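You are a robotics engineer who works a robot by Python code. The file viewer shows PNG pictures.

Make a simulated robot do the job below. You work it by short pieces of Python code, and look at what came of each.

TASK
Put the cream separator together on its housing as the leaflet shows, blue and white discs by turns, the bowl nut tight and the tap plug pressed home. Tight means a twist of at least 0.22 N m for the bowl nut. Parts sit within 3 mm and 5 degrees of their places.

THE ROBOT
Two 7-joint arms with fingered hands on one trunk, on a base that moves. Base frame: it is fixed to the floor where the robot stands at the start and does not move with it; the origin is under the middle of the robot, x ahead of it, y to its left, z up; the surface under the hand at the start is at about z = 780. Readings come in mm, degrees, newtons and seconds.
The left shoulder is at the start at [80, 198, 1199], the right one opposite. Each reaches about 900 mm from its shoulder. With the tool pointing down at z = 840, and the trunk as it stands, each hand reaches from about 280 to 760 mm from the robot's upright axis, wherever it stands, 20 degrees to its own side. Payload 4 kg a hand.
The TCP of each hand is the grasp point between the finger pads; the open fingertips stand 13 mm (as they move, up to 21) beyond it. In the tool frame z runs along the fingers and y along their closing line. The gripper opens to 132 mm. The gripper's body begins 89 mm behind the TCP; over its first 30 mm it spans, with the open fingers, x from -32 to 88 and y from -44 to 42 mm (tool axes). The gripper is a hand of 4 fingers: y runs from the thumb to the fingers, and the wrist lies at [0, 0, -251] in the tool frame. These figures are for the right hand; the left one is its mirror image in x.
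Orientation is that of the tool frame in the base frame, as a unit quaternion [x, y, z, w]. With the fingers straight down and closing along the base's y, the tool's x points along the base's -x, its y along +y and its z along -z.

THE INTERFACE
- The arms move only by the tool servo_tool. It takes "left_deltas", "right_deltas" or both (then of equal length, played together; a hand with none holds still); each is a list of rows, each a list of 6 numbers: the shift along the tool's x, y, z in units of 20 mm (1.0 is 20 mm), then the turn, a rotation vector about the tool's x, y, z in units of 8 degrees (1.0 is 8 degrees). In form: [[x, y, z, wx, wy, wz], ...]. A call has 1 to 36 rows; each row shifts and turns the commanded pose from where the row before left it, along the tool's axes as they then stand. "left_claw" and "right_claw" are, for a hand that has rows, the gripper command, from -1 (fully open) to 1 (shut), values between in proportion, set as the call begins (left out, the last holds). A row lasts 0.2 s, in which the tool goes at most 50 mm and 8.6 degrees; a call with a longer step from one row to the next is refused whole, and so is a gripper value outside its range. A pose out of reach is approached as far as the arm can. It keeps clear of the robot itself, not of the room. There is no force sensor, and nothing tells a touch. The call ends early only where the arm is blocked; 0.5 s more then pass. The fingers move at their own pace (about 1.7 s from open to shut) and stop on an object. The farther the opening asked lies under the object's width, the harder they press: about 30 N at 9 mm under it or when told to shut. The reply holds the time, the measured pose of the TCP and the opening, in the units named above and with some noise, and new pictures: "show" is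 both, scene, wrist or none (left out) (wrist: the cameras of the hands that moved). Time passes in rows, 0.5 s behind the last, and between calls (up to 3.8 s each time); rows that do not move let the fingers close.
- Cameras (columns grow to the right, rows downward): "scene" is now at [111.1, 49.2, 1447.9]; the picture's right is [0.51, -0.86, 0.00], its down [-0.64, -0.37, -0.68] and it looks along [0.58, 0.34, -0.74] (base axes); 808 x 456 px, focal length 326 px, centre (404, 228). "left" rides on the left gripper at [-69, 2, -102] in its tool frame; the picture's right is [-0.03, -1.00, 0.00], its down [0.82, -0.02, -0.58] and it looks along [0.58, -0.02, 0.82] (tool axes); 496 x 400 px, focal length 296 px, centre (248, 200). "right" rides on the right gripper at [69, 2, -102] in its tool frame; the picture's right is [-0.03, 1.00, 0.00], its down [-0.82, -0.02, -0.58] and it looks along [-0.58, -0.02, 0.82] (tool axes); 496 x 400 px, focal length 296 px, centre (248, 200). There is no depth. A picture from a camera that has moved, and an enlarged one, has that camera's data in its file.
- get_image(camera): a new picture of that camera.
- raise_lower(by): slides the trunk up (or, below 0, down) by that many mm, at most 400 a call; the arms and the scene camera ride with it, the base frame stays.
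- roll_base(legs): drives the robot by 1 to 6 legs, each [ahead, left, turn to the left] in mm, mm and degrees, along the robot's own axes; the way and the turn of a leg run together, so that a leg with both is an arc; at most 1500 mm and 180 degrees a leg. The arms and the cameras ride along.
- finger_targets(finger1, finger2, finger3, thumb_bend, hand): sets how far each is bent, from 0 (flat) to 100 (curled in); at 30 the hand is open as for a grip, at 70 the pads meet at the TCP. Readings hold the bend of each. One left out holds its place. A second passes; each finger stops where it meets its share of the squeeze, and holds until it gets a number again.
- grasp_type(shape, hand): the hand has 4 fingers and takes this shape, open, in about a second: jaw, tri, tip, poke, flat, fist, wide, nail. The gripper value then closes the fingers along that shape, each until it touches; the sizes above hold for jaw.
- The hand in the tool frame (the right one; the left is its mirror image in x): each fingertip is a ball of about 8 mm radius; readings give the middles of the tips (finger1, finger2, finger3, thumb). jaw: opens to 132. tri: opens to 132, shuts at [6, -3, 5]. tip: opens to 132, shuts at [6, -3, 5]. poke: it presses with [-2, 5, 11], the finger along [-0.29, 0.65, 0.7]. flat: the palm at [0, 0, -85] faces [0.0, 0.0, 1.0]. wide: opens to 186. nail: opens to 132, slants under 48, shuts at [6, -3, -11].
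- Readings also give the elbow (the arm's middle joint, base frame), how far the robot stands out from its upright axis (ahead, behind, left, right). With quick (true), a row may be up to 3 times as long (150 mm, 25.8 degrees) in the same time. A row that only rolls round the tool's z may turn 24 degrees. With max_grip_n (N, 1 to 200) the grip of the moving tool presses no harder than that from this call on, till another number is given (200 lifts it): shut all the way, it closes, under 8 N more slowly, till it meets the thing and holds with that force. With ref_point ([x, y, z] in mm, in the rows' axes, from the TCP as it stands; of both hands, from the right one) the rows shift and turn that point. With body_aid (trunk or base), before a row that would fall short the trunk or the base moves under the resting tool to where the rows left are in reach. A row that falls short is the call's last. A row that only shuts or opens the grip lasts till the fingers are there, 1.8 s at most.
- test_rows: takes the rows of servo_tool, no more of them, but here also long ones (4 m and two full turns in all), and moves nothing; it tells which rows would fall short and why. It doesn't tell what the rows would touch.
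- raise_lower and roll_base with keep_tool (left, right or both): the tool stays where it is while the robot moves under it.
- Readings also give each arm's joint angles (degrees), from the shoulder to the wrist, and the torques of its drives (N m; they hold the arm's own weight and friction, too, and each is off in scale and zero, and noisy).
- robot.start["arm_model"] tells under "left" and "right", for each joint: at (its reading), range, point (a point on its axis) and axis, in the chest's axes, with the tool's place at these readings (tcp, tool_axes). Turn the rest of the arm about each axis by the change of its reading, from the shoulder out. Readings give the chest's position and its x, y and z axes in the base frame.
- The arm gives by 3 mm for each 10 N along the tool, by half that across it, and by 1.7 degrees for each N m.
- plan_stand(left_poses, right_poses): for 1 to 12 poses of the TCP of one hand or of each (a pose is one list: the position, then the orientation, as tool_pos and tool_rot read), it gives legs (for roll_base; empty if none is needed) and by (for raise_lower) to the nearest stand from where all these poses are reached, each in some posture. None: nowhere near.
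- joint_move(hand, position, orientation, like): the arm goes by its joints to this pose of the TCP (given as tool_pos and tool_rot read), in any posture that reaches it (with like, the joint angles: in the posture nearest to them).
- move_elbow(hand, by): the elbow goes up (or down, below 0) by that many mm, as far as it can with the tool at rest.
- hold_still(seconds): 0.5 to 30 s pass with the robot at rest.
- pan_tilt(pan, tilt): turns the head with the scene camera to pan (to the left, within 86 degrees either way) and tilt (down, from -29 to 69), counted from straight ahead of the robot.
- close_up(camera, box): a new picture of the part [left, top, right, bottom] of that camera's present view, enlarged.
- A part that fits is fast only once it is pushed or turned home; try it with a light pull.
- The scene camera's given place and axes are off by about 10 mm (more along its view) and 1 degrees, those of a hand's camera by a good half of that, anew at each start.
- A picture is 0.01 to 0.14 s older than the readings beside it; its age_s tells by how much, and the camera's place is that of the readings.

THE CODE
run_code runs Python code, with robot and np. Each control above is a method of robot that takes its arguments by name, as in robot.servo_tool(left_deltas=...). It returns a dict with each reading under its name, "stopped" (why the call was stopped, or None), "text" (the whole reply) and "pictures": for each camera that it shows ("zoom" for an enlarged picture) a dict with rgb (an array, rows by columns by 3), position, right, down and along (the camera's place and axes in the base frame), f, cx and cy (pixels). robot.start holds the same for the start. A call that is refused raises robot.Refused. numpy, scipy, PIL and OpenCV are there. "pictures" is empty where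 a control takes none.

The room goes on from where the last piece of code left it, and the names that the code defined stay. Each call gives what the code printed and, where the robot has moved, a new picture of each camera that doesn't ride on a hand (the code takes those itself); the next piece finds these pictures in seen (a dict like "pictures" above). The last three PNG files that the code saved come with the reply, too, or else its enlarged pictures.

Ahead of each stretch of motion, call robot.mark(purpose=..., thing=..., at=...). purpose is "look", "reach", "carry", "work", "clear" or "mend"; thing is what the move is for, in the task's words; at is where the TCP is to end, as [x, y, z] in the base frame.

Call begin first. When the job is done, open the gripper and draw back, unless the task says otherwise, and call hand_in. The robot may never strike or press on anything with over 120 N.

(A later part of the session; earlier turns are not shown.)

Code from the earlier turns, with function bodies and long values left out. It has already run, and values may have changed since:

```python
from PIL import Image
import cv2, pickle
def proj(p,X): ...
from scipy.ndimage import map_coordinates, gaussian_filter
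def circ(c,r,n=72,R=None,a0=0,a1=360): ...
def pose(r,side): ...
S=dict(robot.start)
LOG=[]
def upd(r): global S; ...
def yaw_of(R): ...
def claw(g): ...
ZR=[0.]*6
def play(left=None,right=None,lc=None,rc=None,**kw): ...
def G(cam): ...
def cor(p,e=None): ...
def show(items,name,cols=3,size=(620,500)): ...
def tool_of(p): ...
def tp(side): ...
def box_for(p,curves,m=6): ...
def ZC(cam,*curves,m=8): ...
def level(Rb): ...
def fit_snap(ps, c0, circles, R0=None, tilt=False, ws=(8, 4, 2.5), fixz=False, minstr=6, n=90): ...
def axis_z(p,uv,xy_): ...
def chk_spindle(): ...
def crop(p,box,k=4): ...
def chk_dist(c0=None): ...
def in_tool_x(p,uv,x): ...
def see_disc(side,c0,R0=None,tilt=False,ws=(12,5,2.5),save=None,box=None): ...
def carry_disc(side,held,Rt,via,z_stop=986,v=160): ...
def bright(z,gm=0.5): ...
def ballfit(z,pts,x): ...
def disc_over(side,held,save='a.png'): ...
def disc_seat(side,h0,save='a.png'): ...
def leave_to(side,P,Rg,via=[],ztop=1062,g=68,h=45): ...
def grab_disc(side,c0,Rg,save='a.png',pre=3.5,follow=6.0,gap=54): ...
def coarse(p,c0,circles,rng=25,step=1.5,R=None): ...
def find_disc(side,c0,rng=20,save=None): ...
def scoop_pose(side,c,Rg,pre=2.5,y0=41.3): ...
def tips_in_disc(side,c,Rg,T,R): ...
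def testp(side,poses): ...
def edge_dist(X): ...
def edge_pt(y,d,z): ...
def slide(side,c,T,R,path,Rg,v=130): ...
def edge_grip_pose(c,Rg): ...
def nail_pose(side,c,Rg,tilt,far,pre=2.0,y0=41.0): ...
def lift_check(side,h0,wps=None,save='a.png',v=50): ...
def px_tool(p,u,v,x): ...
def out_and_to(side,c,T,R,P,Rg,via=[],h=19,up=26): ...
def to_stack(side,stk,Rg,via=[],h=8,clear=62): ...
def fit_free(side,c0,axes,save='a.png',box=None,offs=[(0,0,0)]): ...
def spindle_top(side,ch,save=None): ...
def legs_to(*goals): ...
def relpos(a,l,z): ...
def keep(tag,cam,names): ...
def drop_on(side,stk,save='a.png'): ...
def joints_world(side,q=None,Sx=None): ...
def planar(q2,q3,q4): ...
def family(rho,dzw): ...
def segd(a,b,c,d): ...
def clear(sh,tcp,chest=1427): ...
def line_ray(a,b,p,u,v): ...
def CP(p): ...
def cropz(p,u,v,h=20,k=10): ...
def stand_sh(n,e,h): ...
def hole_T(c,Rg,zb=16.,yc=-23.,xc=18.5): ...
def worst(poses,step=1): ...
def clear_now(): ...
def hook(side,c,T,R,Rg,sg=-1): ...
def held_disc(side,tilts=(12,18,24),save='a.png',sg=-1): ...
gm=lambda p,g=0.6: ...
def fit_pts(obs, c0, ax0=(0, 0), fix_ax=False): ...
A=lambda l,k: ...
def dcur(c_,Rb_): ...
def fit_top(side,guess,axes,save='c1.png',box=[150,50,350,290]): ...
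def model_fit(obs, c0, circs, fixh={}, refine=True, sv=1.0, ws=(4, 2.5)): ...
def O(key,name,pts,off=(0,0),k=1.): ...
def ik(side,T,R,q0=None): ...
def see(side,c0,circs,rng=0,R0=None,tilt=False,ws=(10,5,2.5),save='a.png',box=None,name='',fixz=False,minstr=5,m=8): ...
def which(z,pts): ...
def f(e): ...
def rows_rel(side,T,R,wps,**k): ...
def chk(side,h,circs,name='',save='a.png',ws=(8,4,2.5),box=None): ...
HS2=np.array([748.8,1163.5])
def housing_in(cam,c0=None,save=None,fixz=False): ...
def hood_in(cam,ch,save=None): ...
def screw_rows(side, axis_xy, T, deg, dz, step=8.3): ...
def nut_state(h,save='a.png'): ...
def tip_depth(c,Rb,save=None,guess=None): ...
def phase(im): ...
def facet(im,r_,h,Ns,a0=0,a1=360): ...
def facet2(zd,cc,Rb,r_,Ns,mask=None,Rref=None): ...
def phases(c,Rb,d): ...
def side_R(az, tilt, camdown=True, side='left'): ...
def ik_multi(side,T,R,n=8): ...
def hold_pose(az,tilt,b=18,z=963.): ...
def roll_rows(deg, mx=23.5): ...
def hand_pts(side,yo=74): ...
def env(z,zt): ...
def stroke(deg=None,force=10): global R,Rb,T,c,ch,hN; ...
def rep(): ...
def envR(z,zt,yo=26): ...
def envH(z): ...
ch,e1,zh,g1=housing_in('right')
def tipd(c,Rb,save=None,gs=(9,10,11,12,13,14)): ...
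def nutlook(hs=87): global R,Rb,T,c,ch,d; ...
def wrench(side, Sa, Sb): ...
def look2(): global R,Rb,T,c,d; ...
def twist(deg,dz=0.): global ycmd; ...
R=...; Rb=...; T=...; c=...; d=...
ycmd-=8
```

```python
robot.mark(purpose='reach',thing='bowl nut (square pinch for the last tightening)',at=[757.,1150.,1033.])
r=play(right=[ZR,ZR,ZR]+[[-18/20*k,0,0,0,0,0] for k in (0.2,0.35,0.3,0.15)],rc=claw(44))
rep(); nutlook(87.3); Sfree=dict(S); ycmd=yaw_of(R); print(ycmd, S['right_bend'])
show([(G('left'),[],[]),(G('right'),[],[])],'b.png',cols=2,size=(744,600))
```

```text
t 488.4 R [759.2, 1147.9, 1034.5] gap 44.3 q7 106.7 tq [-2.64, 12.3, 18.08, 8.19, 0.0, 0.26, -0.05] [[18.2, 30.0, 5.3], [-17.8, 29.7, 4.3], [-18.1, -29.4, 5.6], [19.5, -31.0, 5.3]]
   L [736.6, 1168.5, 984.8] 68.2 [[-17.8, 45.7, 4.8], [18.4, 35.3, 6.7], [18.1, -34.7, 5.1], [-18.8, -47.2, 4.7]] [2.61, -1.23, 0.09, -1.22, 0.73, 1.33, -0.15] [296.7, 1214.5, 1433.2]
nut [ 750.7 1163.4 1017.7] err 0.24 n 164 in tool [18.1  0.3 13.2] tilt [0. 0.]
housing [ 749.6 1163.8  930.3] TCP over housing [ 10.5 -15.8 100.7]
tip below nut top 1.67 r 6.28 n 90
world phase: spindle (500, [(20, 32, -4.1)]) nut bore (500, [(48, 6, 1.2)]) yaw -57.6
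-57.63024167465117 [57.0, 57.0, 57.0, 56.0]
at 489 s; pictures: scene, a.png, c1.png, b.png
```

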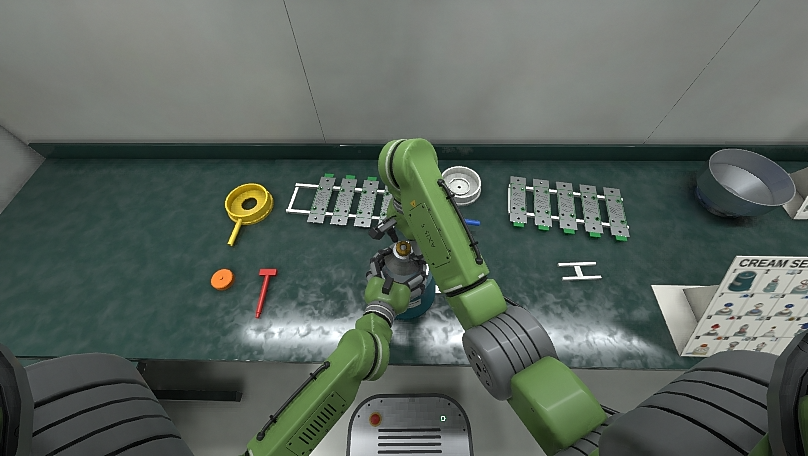

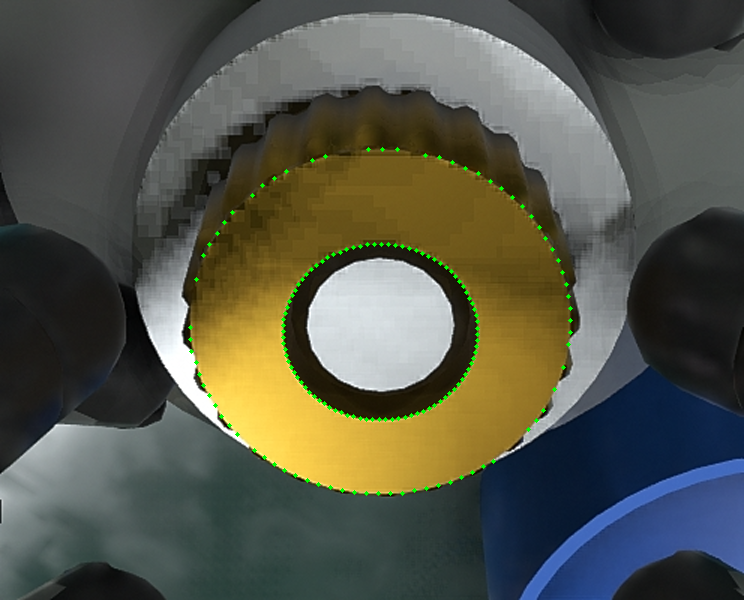

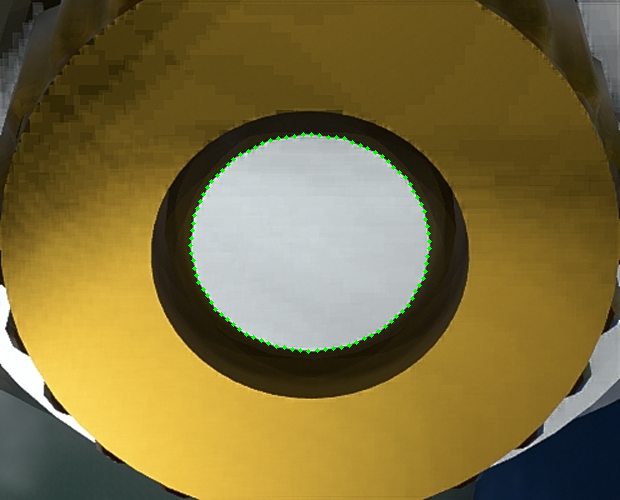

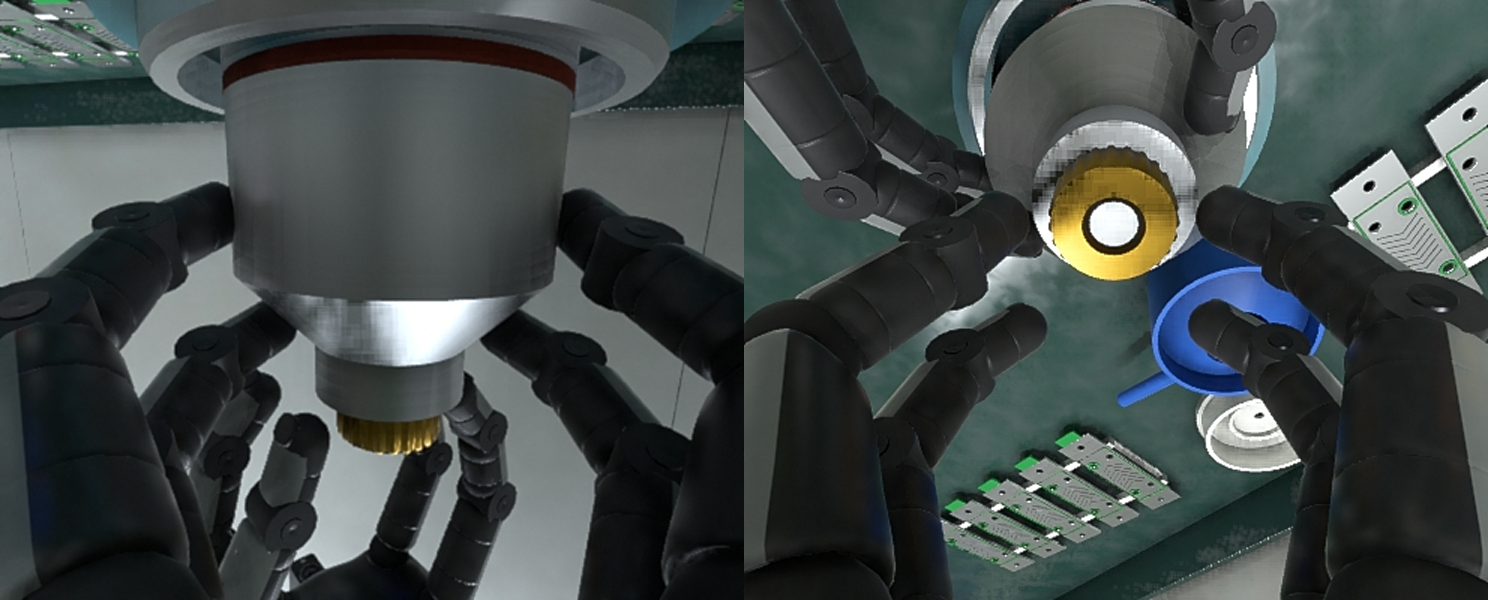

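```python
NP={}
def ribs(zd,c,Rb):
    q=cor(zd); T_,R_=tool_of(zd); a0=np.degrees(np.arctan2(R_[1,0],R_[0,0])); im=gaussian_filter(zd['rgb'].astype(float).sum(2),1.0)
    A=np.radians(a0+np.linspace(-50,50,400)); out=[]
    # unwrap the near wall
    H=np.linspace(-4,13,120); X=np.array([[c+[16.5*np.cos(a),16.5*np.sin(a),h] for a in A] for h in H]); uv=proj(q,X)
    return np.stack([map_coordinates(zd['rgb'][...,k].astype(float),[uv[...,1]-.5,uv[...,0]-.5],order=1) for k in range(3)],-1).astype(np.uint8),a0
def snap(tag):
    global c,Rb,T,R,d
    for it in range(2):
        zd=ZC('right',circ(c+[0,0,12],20),circ(c+[0,0,-2],20),m=2)
        c,Rb,e,g=fit_snap(zd,c,[(8.3,12),(16.1,12)],ws=(14,7,4,2.5),minstr=5)
    T,R=tool_of(zd); NP[tag]=(zd,c.copy()); print(tag,'nut',c.round(1),'in tool',(R.T@(c-T)).round(1),'yaw %.2f'%yaw_of(R))
    d=tipd(c,Rb,None,gs=(10,10.5,11)); phases(c,Rb,d)
snap('free')
robot.mark(purpose='work',thing='bowl nut (tighten)',at=[759.,1148.,1034.])
r=upd(robot.finger_targets(finger1=63,thumb_bend=63,hand='right'))
rep(); print(S['right_bend'],wrench('right',Sfree,S).round(2)); snap('pinch')
show([(NP['free'][0],[],[]),(NP['pinch'][0],[],[])],'a.png',cols=2,size=(744,600))
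```

```text
free nut [ 750.7 1163.4 1017.7] in tool [18.1  0.3 13.2] yaw -57.63
tip below nut top 1.68 r 6.28 n 90
world phase: spindle (500, [(20, 32, -4.1)]) nut bore (500, [(48, 6, 1.3)]) yaw -57.6
t 490.1 R [759.5, 1148.7, 1034.6] gap 29.7 q7 106.6 tq [-2.78, 11.49, 14.98, 6.37, 0.16, 0.35, -0.13] [[18.7, 22.9, 5.8], [-17.8, 29.7, 4.3], [-18.1, -29.4, 5.6], [19.4, -21.8, 6.1]]
   L [735.7, 1168.5, 985.4] 66.4 [[-18.2, 45.4, 3.7], [17.7, 33.3, 5.2], [18.4, -34.0, 5.0], [-19.2, -46.6, 4.7]] [2.11, -2.13, -0.68, -2.34, 0.99, 1.46, -0.26] [297.3, 1214.8, 1433.6]
[61.0, 57.0, 57.0, 62.0] [-4.1 -1.7  5.5  0.2 -1.  -0.1]
pinch nut [ 751.1 1160.2 1013.3] in tool [14.6  0.8 20. ] yaw -57.69
tip below nut top 2.80 r 6.68 n 54
world phase: spindle (228, [(20, 12, -4.2)]) nut bore (109, [(48, 10, -2.6)]) yaw -57.7
at 490 s; pictures: scene, a.png
```

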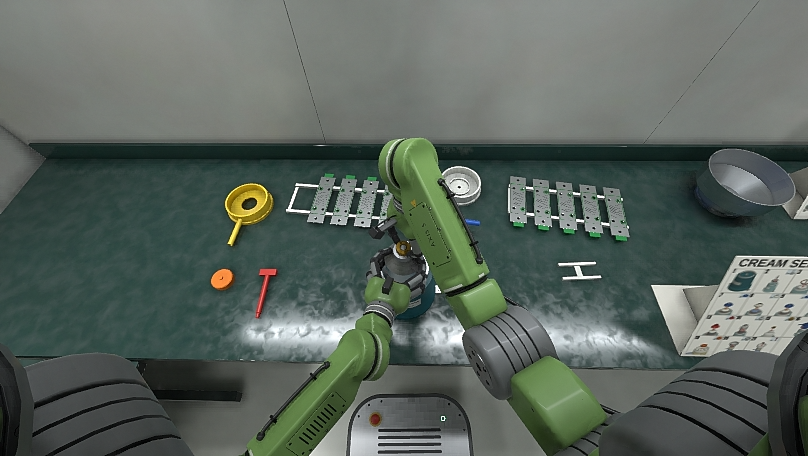

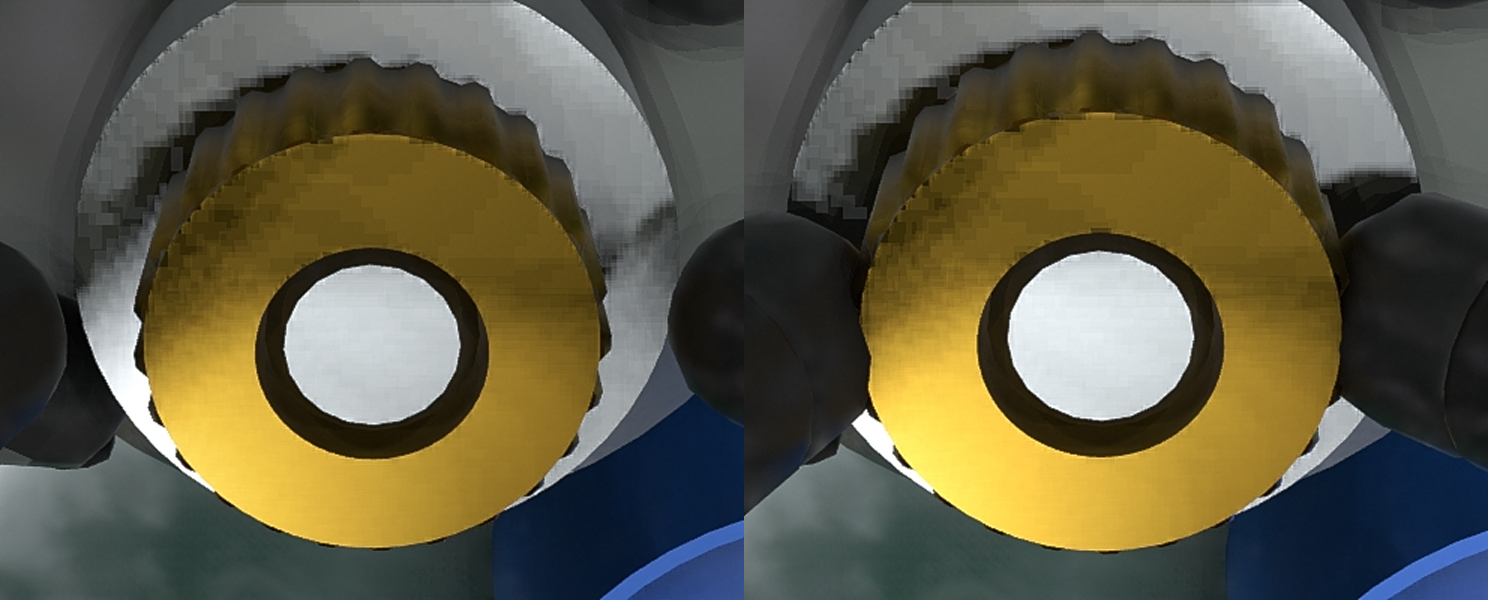

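```python
def snap(tag):
    global c,Rb,T,R,d
    c,Rb,T,R=see('right',np.r_[750.,1163.8,1018.6],[(8.3,12),(16.1,12)],rng=4,name=tag,ws=(14,7,4,2.5),save=None); NP[tag]=(see.last[0],c.copy())
    d=tipd(c,Rb,None,gs=(10,10.5,11)); phases(c,Rb,d)
snap('pinch')
def twist2(deg,tag):
    global ycmd
    n=int(np.ceil(abs(deg)/5)); r=upd(robot.servo_tool(right_deltas=[[0,0,0,0,0,deg/8/n]]*n,ref_point=[18.,0.,0.])); ycmd-=deg
    rep(); w=wrench('right',Sfree,S); Tq,Rq=pose(S,'right'); F=Rq.T@w[:3]
    print('dq7 %.2f'%(S['right_joint torques'][6]+0.13),'F tool',F.round(1),'about nut %.2f'%(S['right_joint torques'][6]+0.13+0.018*F[1]),'lag %.2f %.2f'%(yaw_of(Rq)-ycmd,yaw_of(tp('right')[1])-ycmd)); snap(tag)
twist2(8,'t1')
show([(NP['pinch'][0],[],[]),(NP['t1'][0],[],[])],'a.png',cols=2,size=(744,600))
```

```text
pinch [ 748.8 1163.1 1019. ] err 0.25 n 161 in tool [18.3  0.4 14.2] tilt [0. 0.]
tip below nut top 1.65 r 6.27 n 90
world phase: spindle (500, [(20, 31, -4.3)]) nut bore (500, [(48, 6, 1.0)]) yaw -57.7
t 491.0 R [757.2, 1146.0, 1035.0] gap 29.7 q7 113.2 tq [-3.07, 10.56, 15.41, 6.35, 0.26, 0.56, 0.09] [[18.7, 22.9, 5.8], [-17.8, 29.7, 4.3], [-18.1, -29.4, 5.6], [18.2, -21.1, 4.6]]
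   L [736.5, 1168.5, 984.0] 68.9 [[-18.2, 45.4, 3.7], [17.7, 34.9, 5.3], [18.1, -36.0, 5.3], [-19.6, -47.2, 4.6]] [2.41, -0.52, 0.72, 0.21, 0.53, 0.97, -0.1] [297.7, 1214.3, 1433.5]
dq7 0.22 F tool [-1.2 -2.4 -5.8] about nut 0.18 lag -0.19 -0.21
t1 [ 749.4 1163.8 1018.9] err 0.26 n 163 in tool [18.7  0.3 14.5] tilt [0. 0.]
tip below nut top 1.68 r 6.27 n 90
world phase: spindle (500, [(20, 31, -4.5)]) nut bore (500, [(48, 8, 0.6)]) yaw -65.8
at 491 s; pictures: scene, a.png
```

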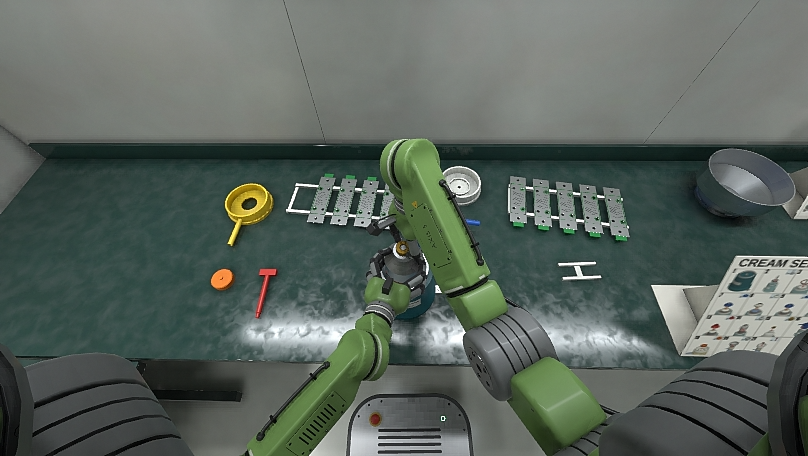

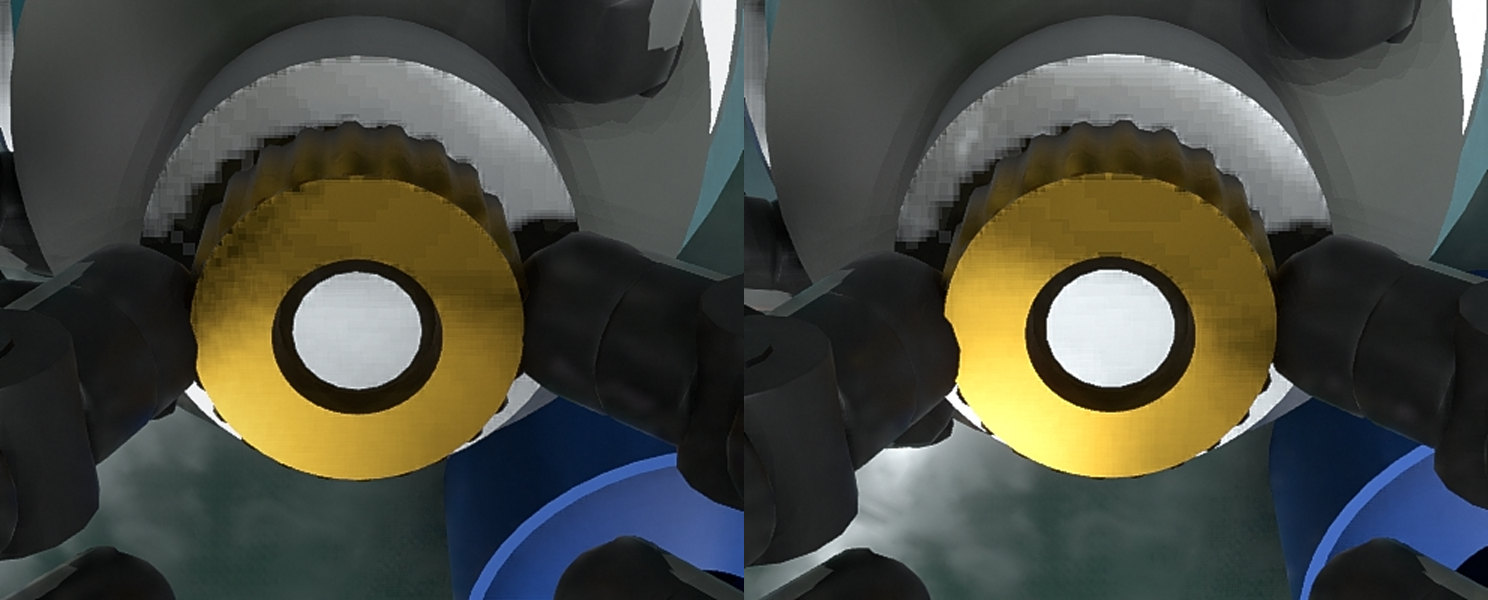

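```python
r=upd(robot.servo_tool(right_deltas=[[0,0,0,0,0,24/8]],ref_point=[18.,0.,0.],quick=True)); ycmd-=24
rep(); w=wrench('right',Sfree,S); Tq,Rq=pose(S,'right'); F=Rq.T@w[:3]
print('dq7 %.2f'%(S['right_joint torques'][6]+0.13),'F tool',F.round(1),'about nut %.2f'%(S['right_joint torques'][6]+0.13+0.018*F[1]),'lag %.2f %.2f'%(yaw_of(Rq)-ycmd,yaw_of(tp('right')[1])-ycmd)); snap('t2')
show([(NP['t1'][0],[],[]),(NP['t2'][0],[],[])],'a.png',cols=2,size=(744,600))
```

```text
t 491.9 R [749.5, 1145.3, 1034.3] gap 29.6 q7 133.8 tq [-1.78, 10.6, 14.99, 6.53, -0.14, 0.15, -0.1] [[18.7, 22.9, 5.8], [-17.8, 29.7, 4.3], [-18.1, -29.4, 5.6], [18.1, -22.2, 5.8]]
   L [736.5, 1168.8, 984.2] 68.8 [[-17.2, 46.8, 5.5], [17.7, 34.9, 5.3], [18.1, -36.0, 5.3], [-19.6, -47.2, 4.6]] [2.05, -1.28, 0.51, -0.6, 0.69, 1.16, -0.22] [297.6, 1215.0, 1433.4]
dq7 0.03 F tool [ 1.3 -2.1 -5.8] about nut -0.01 lag -0.53 -0.50
t2 [ 749.3 1164.5 1019.7] err 0.28 n 173 in tool [17.4  0.3 13.6] tilt [0. 0.]
tip below nut top 1.66 r 6.28 n 90
world phase: spindle (500, [(20, 30, -5.3)]) nut bore (500, [(48, 6, 0.2)]) yaw -90.1
at 492 s; pictures: scene, a.png
```

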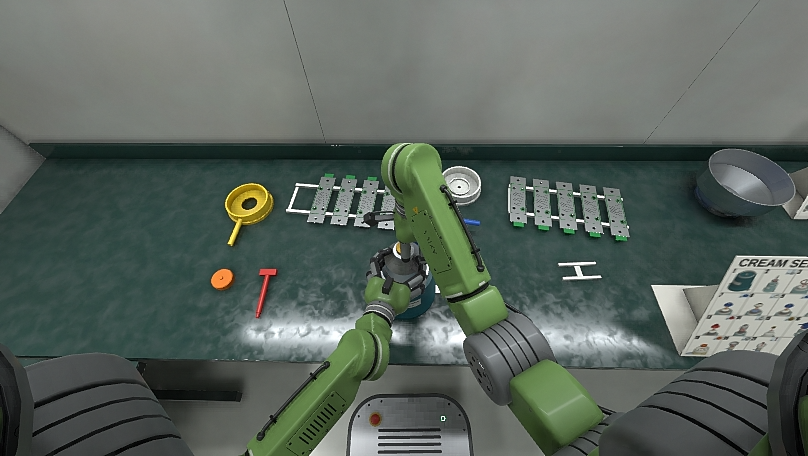

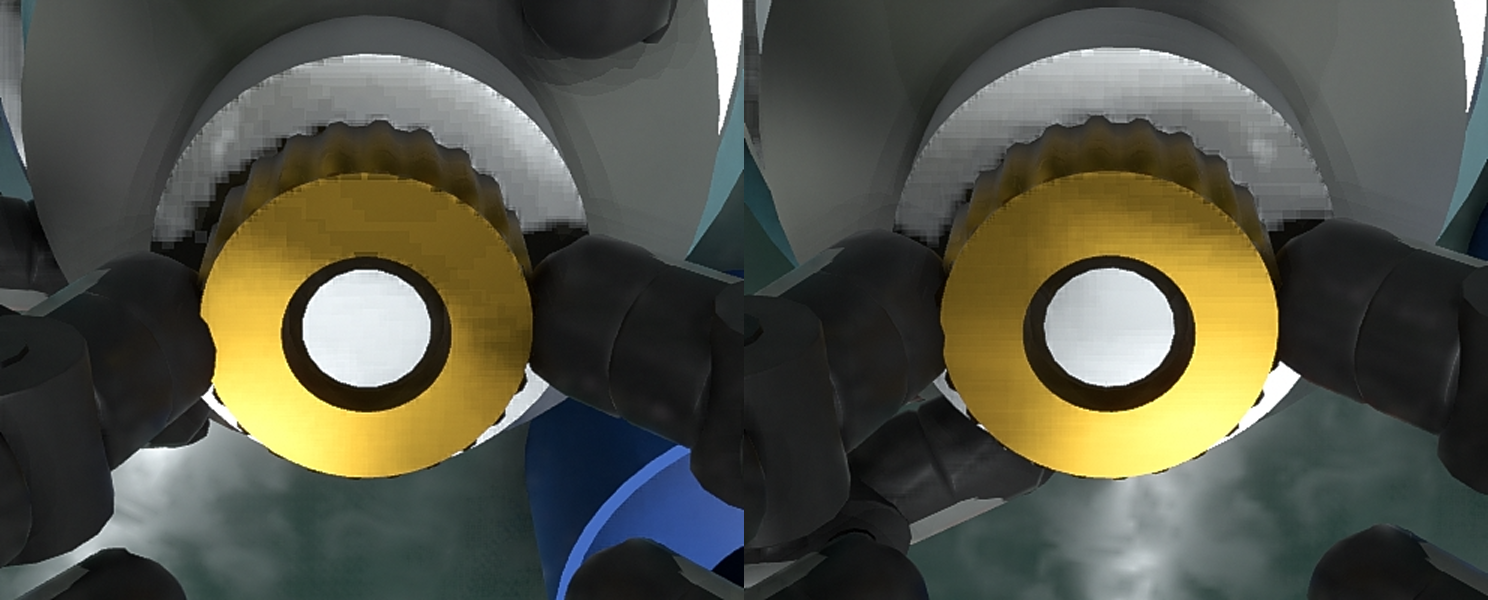

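```python
zl_=ZC('left',circ(ch+[0,0,78],40),circ(ch+[0,0,120],40)); Image.fromarray(cv2.resize(gm(zl_)['rgb'],None,fx=2,fy=2,interpolation=cv2.INTER_CUBIC)).save('a.png')
zs=ZC('scene',circ([*HS2,1000],45),circ([*HS2,1060],45)); Image.fromarray(gm(zs)['rgb']).save('b.png')
LT={L_['t']:L_ for L_ in LOG}
for t_ in [k for k in LT if k>=452]:
    L_=LT[t_]; Tl_,Rl_=pose(L_,'left'); w=wrench('left',LT[477.9],L_); r_=(np.r_[749.3,1164.2,Tl_[2]]-Tl_)/1000
    wr=wrench('right',LT[477.9],L_)
    print(t_,'L az %.2f roll %.2f'%(np.degrees(np.arctan2(Rl_[1,2],Rl_[0,2])),np.degrees(np.arcsin(Rl_[2,1]))),'Mz axis %.2f'%(w[5]-np.cross(r_,w[:3])[2]),'F',w[:3].round(0),'| R q7 %.2f'%(L_['right_joint torques'][6]+.13),'Fz %.0f'%wr[2],'Mz %.2f'%wr[5])
```

```text
452.5 L az -23.98 roll -0.15 Mz axis 0.08 F [11. -3.  3.] | R q7 0.04 Fz 0 Mz 0.10
454.4 L az -23.93 roll -0.47 Mz axis 0.25 F [13. -5.  4.] | R q7 0.03 Fz 0 Mz 0.09
455.5 L az -23.88 roll -0.62 Mz axis 0.43 F [12. -5.  2.] | R q7 -0.06 Fz -1 Mz -0.00
460.1 L az -23.77 roll -0.13 Mz axis 0.10 F [ 2.  1. -0.] | R q7 0.05 Fz 26 Mz 0.13
465.4 L az -24.08 roll -0.23 Mz axis 0.65 F [-2. -1.  3.] | R q7 -0.05 Fz -0 Mz 0.02
467.2 L az -24.14 roll -0.32 Mz axis 0.08 F [-1.  0.  0.] | R q7 -0.06 Fz -1 Mz -0.00
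468.9 L az -24.23 roll -0.37 Mz axis -0.18 F [-6.  1.  1.] | R q7 0.11 Fz 33 Mz 0.20
469.7 L az -24.34 roll -0.51 Mz axis -0.47 F [-11.   5.   4.] | R q7 0.19 Fz 19 Mz 0.28
470.4 L az -24.52 roll -0.50 Mz axis 0.15 F [-9.  2.  1.] | R q7 0.00 Fz 30 Mz 0.08
473.2 L az -24.08 roll -0.23 Mz axis -0.13 F [-2.  0.  2.] | R q7 0.00 Fz 1 Mz 0.08
474.1 L az -24.07 roll -0.26 Mz axis -0.10 F [0. 1. 1.] | R q7 0.02 Fz -0 Mz 0.10
476.2 L az -23.71 roll -0.34 Mz axis 0.22 F [ 1. -3.  1.] | R q7 -0.08 Fz 31 Mz -0.05
477.9 L az -23.98 roll -0.32 Mz axis 0.00 F [-0. -0. -0.] | R q7 -0.06 Fz -0 Mz -0.00
479.4 L az -24.36 roll -0.86 Mz axis -0.39 F [-2.  1.  2.] | R q7 0.16 Fz 20 Mz 0.23
480.2 L az -24.25 roll -1.03 Mz axis -0.10 F [-5.  2.  4.] | R q7 -0.04 Fz 17 Mz 0.04
481.6 L az -24.46 roll -0.77 Mz axis -0.35 F [-11.   5.   0.] | R q7 0.21 Fz 8 Mz 0.29
482.1 L az -24.32 roll -0.68 Mz axis -0.16 F [-8.  3.  1.] | R q7 -0.01 Fz 6 Mz 0.07
482.6 L az -24.23 roll -0.74 Mz axis -0.16 F [-3.  1.  0.] | R q7 0.09 Fz 5 Mz 0.16
483.8 L az -24.16 roll -0.68 Mz axis -0.25 F [-4.  3.  4.] | R q7 0.10 Fz 2 Mz 0.16
485.1 L az -24.29 roll -0.84 Mz axis -0.46 F [-12.   5.   2.] | R q7 0.36 Fz 21 Mz 0.45
485.8 L az -24.31 roll -0.29 Mz axis -0.04 F [-7.  3.  2.] | R q7 -0.01 Fz 26 Mz 0.06
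488.4 L az -24.06 roll -0.25 Mz axis -0.18 F [-1.  0.  2.] | R q7 0.08 Fz 1 Mz 0.14
490.1 L az -23.89 roll -0.28 Mz axis -0.11 F [-0.  1.  4.] | R q7 0.00 Fz 6 Mz 0.07
491.0 L az -23.96 roll -0.34 Mz axis -0.23 F [ 1. -0. -1.] | R q7 0.22 Fz 6 Mz 0.28
491.9 L az -23.94 roll -0.51 Mz axis -0.28 F [1. 0. 0.] | R q7 0.03 Fz 6 Mz 0.10
at 492 s; pictures: a.png, b.png
```

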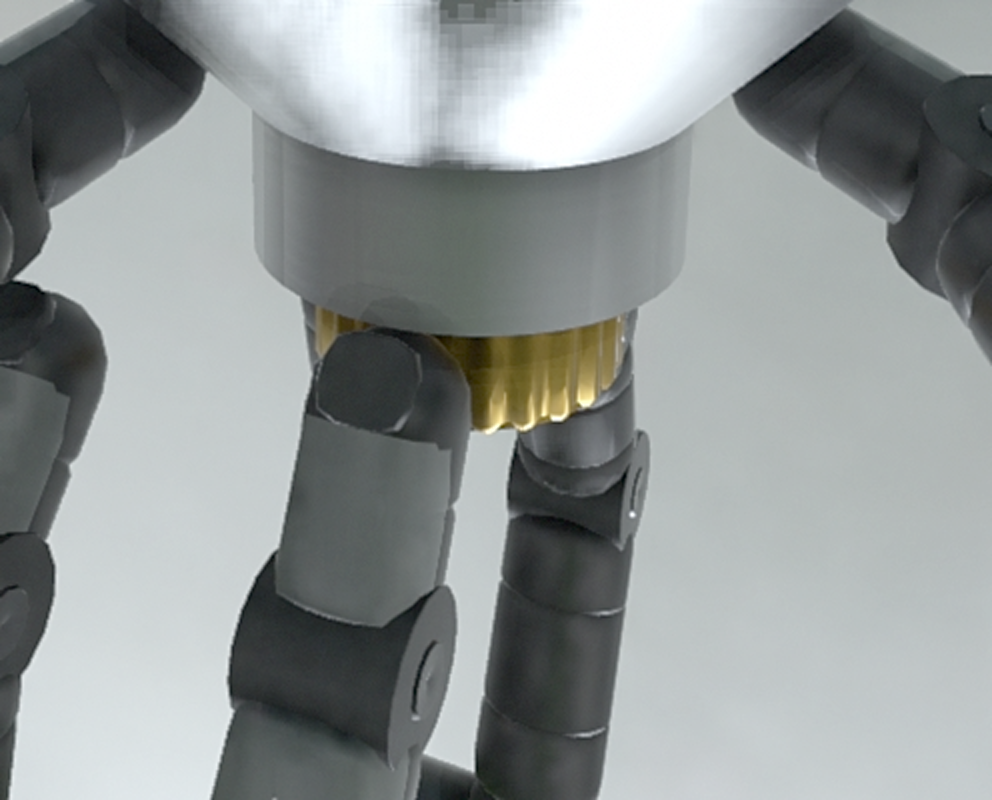

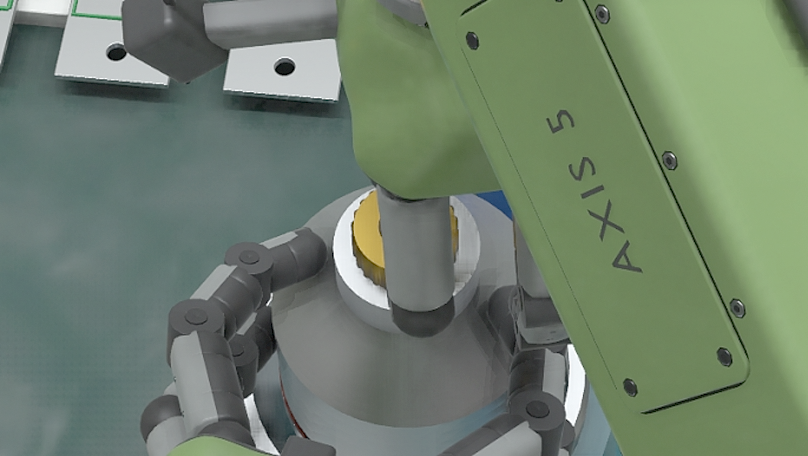

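```python
robot.mark(purpose='work',thing='bowl nut (try it with a light pull)',at=[749.5,1145.3,1038.])
Sp=dict(S); z0=(R.T@(c-T))[2]
def vz(tag):
    zd=ZC('right',circ(c+[0,0,12],22),circ(c+[0,0,-2],22),m=2); T_,R_=tool_of(zd)
    return zd
r=upd(robot.servo_tool(right_deltas=[[0,0,-4/20,0,0,0]],show='wrist')); P_=[]
for i in range(3):
    if i: upd(robot.hold_still(seconds=0.5))
    print(S['t'],S['right_tool_pos'],S['right_joint torques'],wrench('right',Sp,S).round(1),[t_[1:] for t_ in S['right_fingertips']],S['chest position'])
    snap('p%d'%i)
```

```text
492.6 [749.2, 1145.2, 1037.5] [-2.68, 11.41, 14.87, 7.16, -0.16, 0.13, -0.1] [ 0.2 -1.9 -0.7  0.4  0.2  0. ] [[22.9, 5.8], [29.7, 4.3], [-29.4, 5.6], [-22.2, 5.8]] [297.2, 1214.9, 1433.5]
p0 [ 748.5 1163.2 1019.4] err 0.27 n 162 in tool [17.8 -0.1 17.8] tilt [0. 0.]
tip below nut top 1.65 r 6.28 n 90
world phase: spindle (500, [(20, 30, -4.6)]) nut bore (500, [(48, 6, 0.8)]) yaw -90.1
493.1 [749.0, 1145.1, 1038.0] [-2.67, 10.65, 15.38, 5.73, -0.14, 0.08, -0.16] [-1.5 -2.3  0.3  0.6 -0.3 -0.1] [[22.9, 5.8], [29.7, 4.3], [-29.4, 5.6], [-22.2, 5.8]] [297.6, 1214.8, 1433.5]
p1 [ 748.4 1163.2 1019.3] err 0.27 n 160 in tool [17.9  0.1 18.4] tilt [0. 0.]
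tip below nut top 1.68 r 6.28 n 90
world phase: spindle (500, [(20, 30, -4.6)]) nut bore (500, [(48, 6, 0.9)]) yaw -90.1
493.6 [748.8, 1145.2, 1037.9] [-1.89, 10.33, 14.27, 6.63, -0.18, 0.2, -0.14] [ 1.3  0.3  0.2  0.1  0.1 -0. ] [[22.9, 5.8], [29.7, 4.3], [-29.4, 5.6], [-22.2, 5.8]] [297.5, 1214.8, 1433.5]
p2 [ 748.5 1163.2 1019.2] err 0.27 n 161 in tool [17.9  0.3 18.4] tilt [0. 0.]
tip below nut top 1.65 r 6.28 n 90
world phase: spindle (500, [(20, 31, -4.7)]) nut bore (500, [(48, 6, 0.8)]) yaw -90.1
at 494 s; pictures: scene, 1460_zoom.png, 1462_zoom.png, 1464_zoom.png
```

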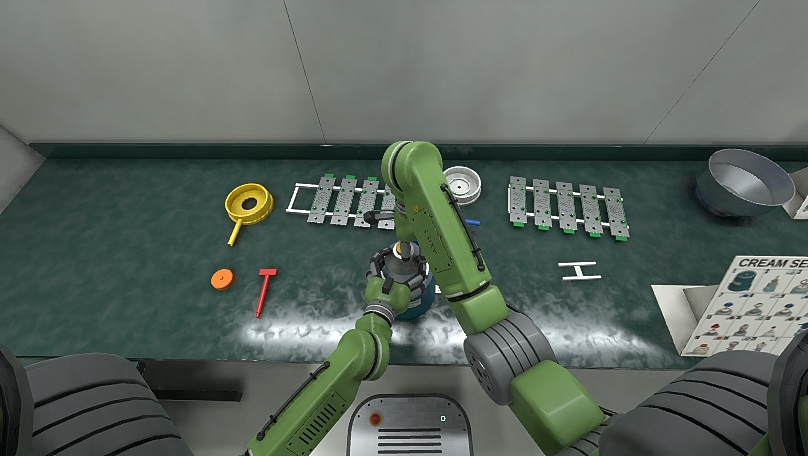

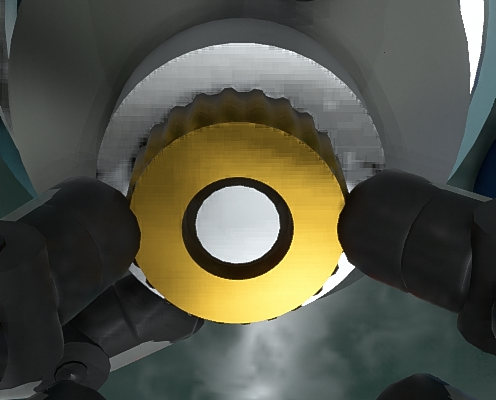

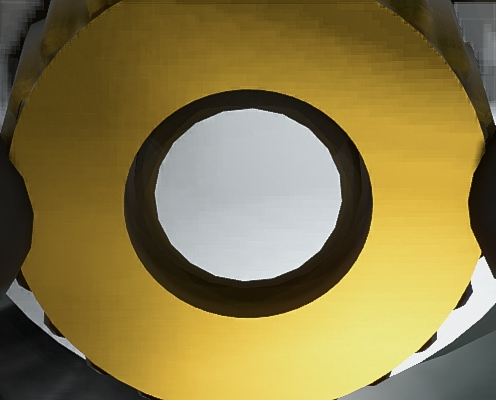

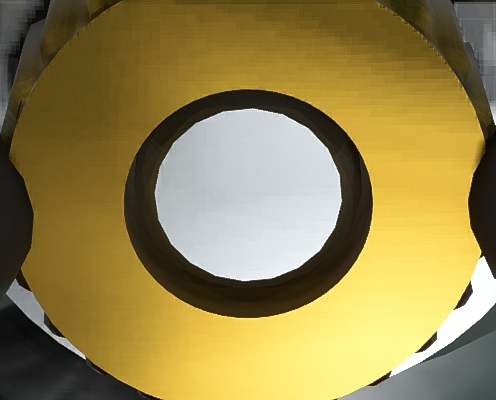

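```python
try:
    r=robot.test_rows(right_deltas=[[0,0,0,0,0,-48/8],[0,0,0,0,0,-48/8]],quick=True); print(r['text'][:800])
except Exception as ex: print('test',ex)
print([k for k in robot.start.keys()])
print(robot.start['text'][:3000] if 'text' in robot.start else '')
print(robot.servo_tool.__doc__)
```

```text
every row is in reach
right fingertips at the last pose, as now bent (base frame): [[729.0, 1167.0, 1031.0], [764.0, 1177.0, 1032.0], [771.0, 1118.0, 1033.0], [734.0, 1122.0, 1031.0]]
['stopped', 'text', 't', 'left_tool_pos', 'left_tool_rot', 'left_finger_gap', 'left_shape', 'left_bend', 'left_fingertips', 'left_joint angles', 'left_joint torques', 'left_elbow', 'right_tool_pos', 'right_tool_rot', 'right_finger_gap', 'right_shape', 'right_bend', 'right_fingertips', 'right_joint angles', 'right_joint torques', 'right_elbow', 'trunk travel left (down, up)', 'robot x, y, heading', 'stands out', 'chest position', 'chest axes', 'head pan, tilt', 'pictures', 'arm_model']
t: 0.0
left_tool_pos: [276.6, 784.3, 941.3]
left_tool_rot: [0.0, 1.0, 0.0, -0.001]
left_finger_gap: 132.0
left_shape: jaw
left_bend: [30.0, 30.0, 30.0, 30.0]
left_fingertips: [[-18.2, 74.6, 5.0], [18.2, 73.5, 4.6], [18.6, -73.6, 4.5], [-17.8, -74.2, 4.3]]
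left_joint angles: [71.7, 71.0, -8.6, 53.0, 114.4, 154.6, 132.6]
left_joint torques: [0.8, 30.27, 9.47, 5.0, -0.02, 0.0, -0.43]
left_elbow: [181.5, 506.3, 1098.2]
right_tool_pos: [635.3, 24.1, 997.1]
right_tool_rot: [0.0, 1.0, 0.0, -0.001]
right_finger_gap: 132.0
right_shape: jaw
right_bend: [30.0, 30.0, 30.0, 30.0]
right_fingertips: [[18.4, 74.3, 5.6], [-17.5, 74.2, 4.4], [-17.5, -73.7, 5.2], [18.0, -73.6, 4.9]]
right_joint angles: [-21.5, 56.1, 32.6, 29.5, 105.5, 164.2, 37.0]
right_joint torques: [-2.1, 24.38, 18.37, 8.14, -0.05, 0.11, -0.13]
right_elbow: [366.0, -85.9, 1135.2]
trunk travel left (down, up): [-608.0, 232.0]
robot x, y, heading: [-0.0, -3.1, -0.0]
stands out: [697.0, 275.0, 868.0, 282.0]
chest position: [3.1, 3.1, 1198.7]
chest axes: [[1.0, 0.0, -0.0026], [0.0, 1.0, -0.0027], [0.0026, 0.0027, 1.0]]
head pan, tilt: [30.4, 47.3]
None
at 494 s; pictures: scene
```

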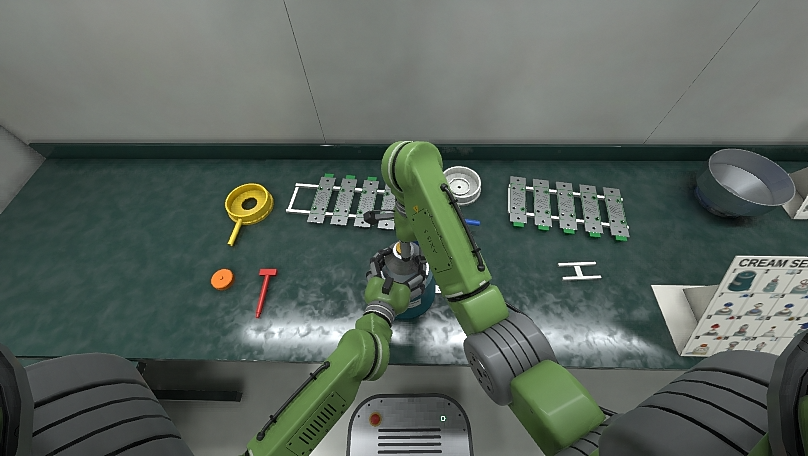

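```python
robot.mark(purpose='work',thing='bowl nut (tighten)',at=[749.5,1145.3,1034.])
r=upd(robot.servo_tool(right_deltas=[[0,0,2/20,0,0,0],[0,0,2/20,0,0,0]],max_grip_n=200))
print(S['t'],S['right_tool_pos'],S['right_joint torques'],wrench('right',Sp,S).round(1),[t_[1:] for t_ in S['right_fingertips']],S['right_bend']); snap('d')
r=upd(robot.finger_targets(finger1=72,thumb_bend=72,hand='right'))
print(S['t'],S['right_tool_pos'],S['right_joint torques'],wrench('right',Sp,S).round(1),[t_[1:] for t_ in S['right_fingertips']],S['right_bend']); snap('sq')
print(r['text'][:300])
show([(NP['d'][0],[],[]),(NP['sq'][0],[],[])],'a.png',cols=2,size=(744,600))
```

```text
494.3 [749.2, 1146.1, 1033.0] [-2.12, 11.23, 15.39, 6.54, -0.12, 0.24, -0.02] [-0.9 -1.3 -0.8  0.2 -0.2  0.1] [[22.9, 5.8], [29.7, 4.3], [-29.4, 5.6], [-22.2, 5.8]] [61.0, 57.0, 57.0, 62.0]
d [ 748.2 1164.8 1017.7] err 0.29 n 171 in tool [17.9 -0.1 14.1] tilt [0. 0.]
tip below nut top 1.66 r 6.27 n 90
world phase: spindle (500, [(20, 31, -4.6)]) nut bore (500, [(48, 6, 0.8)]) yaw -90.1
495.6 [747.8, 1145.7, 1035.0] [0.31, 12.16, 14.79, 7.16, -0.49, -0.49, -0.04] [-5.8  2.5  1.6 -0.7 -0.2  0.1] [[22.4, 7.2], [29.7, 4.3], [-29.4, 5.6], [-14.4, 7.0]] [60.0, 57.0, 57.0, 69.0]
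sq [ 752.6 1164.2 1019.3] err 0.50 n 145 in tool [18.   4.9 14.7] tilt [0. 0.]
tip below nut top 1.28 r 6.27 n 84
world phase: spindle (500, [(20, 28, -4.9)]) nut bore (340, [(48, 3, 1.0)]) yaw -89.6
t: 495.6
left_tool_pos: [736.4, 1168.4, 984.5]
left_tool_rot: [0.811, -0.177, 0.546, 0.114]
left_finger_gap: 68.6
left_shape: jaw
left_bend: [48.0, 54.0, 53.0, 47.0]
left_fingertips: [[-17.7, 45.4, 4.5], [18.2, 34.3, 4.6], [18.2, -35.2, 5.0], [-19.6, -47.4, 5.2]]
left_joint angles: [-41.1, -30.9, 7.
at 496 s; pictures: scene, a.png
```

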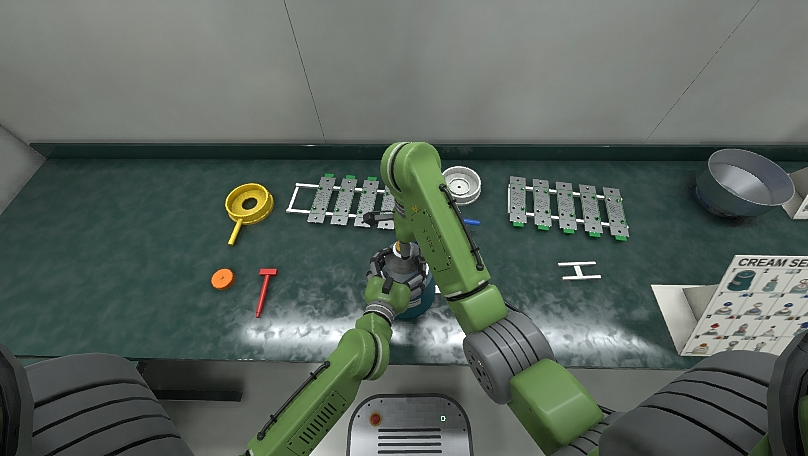

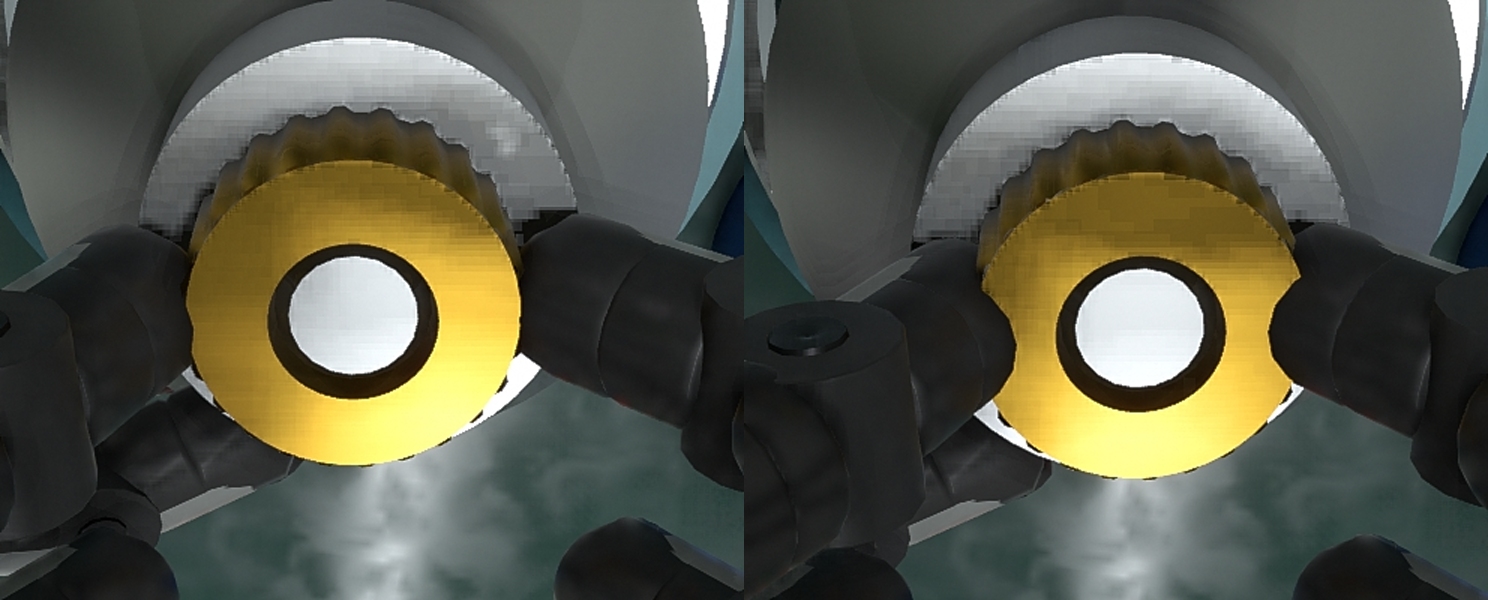

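```python
ycmd=yaw_of(pose(Sp,'right')[1])
def twist3(deg,tag,dy=0.,**kw):
    global ycmd
    v=R.T@(c-T); n=int(np.ceil(abs(deg)/(24 if kw.get('quick') else 8)))
    r=upd(robot.servo_tool(right_deltas=[[0,dy/20/n,0,0,0,deg/8/n]]*n,ref_point=[18.,4.,0.],**kw)); ycmd-=deg
    rd(tag)
def rd(tag):
    rep(); w=wrench('right',Sp,S); Tq,Rq=pose(S,'right'); F=Rq.T@w[:3]
    Tl_,Rl_=pose(S,'left'); wl=wrench('left',LT[477.9],S); r_=(np.r_[749.3,1164.2,Tl_[2]]-Tl_)/1000
    print('dq7 %.2f'%(S['right_joint torques'][6]+0.13),'F tool',F.round(1),'about nut %.2f'%(S['right_joint torques'][6]+0.13+0.018*F[1]-0.004*F[0]),'lag %.2f'%(yaw_of(Rq)-ycmd),'left Mz %.2f'%(wl[5]-np.cross(r_,wl[:3])[2]),'left az %.2f'%np.degrees(np.arctan2(Rl_[1,2],Rl_[0,2]))); snap(tag)
twist3(10,'t3',dy=2.0)
show([(NP['sq'][0],[],[]),(NP['t3'][0],[],[])],'a.png',cols=2,size=(744,600))
```

```text
t 500.8 R [745.6, 1149.0, 1037.7] gap 23.2 q7 142.5 tq [0.18, 10.21, 11.07, 4.96, -0.99, -0.87, 0.13] [[17.4, 23.4, 7.7], [-17.8, 29.7, 4.3], [-18.1, -29.4, 5.6], [18.3, -13.9, 6.0]]
   L [734.4, 1168.5, 983.2] 68.6 [[-17.2, 43.9, 3.8], [18.3, 36.0, 5.3], [18.0, -38.0, 4.8], [-19.6, -47.4, 5.2]] [2.52, 2.13, 1.9, 0.67, 0.39, 0.71, -0.15] [292.5, 1216.3, 1433.2]
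dq7 0.26 F tool [-0.5 -9.3 -9.8] about nut 0.09 lag 0.75 left Mz -0.43 left az -24.36
t3 [ 752.5 1165.  1020.7] err 0.52 n 134 in tool [16.   5.6 17.3] tilt [0. 0.]
tip below nut top 2.11 r 6.24 n 88
world phase: spindle (356, [(20, 16, -8.7)]) nut bore (276, [(48, 5, -2.7)]) yaw -99.4
at 501 s; pictures: scene, a.png
```

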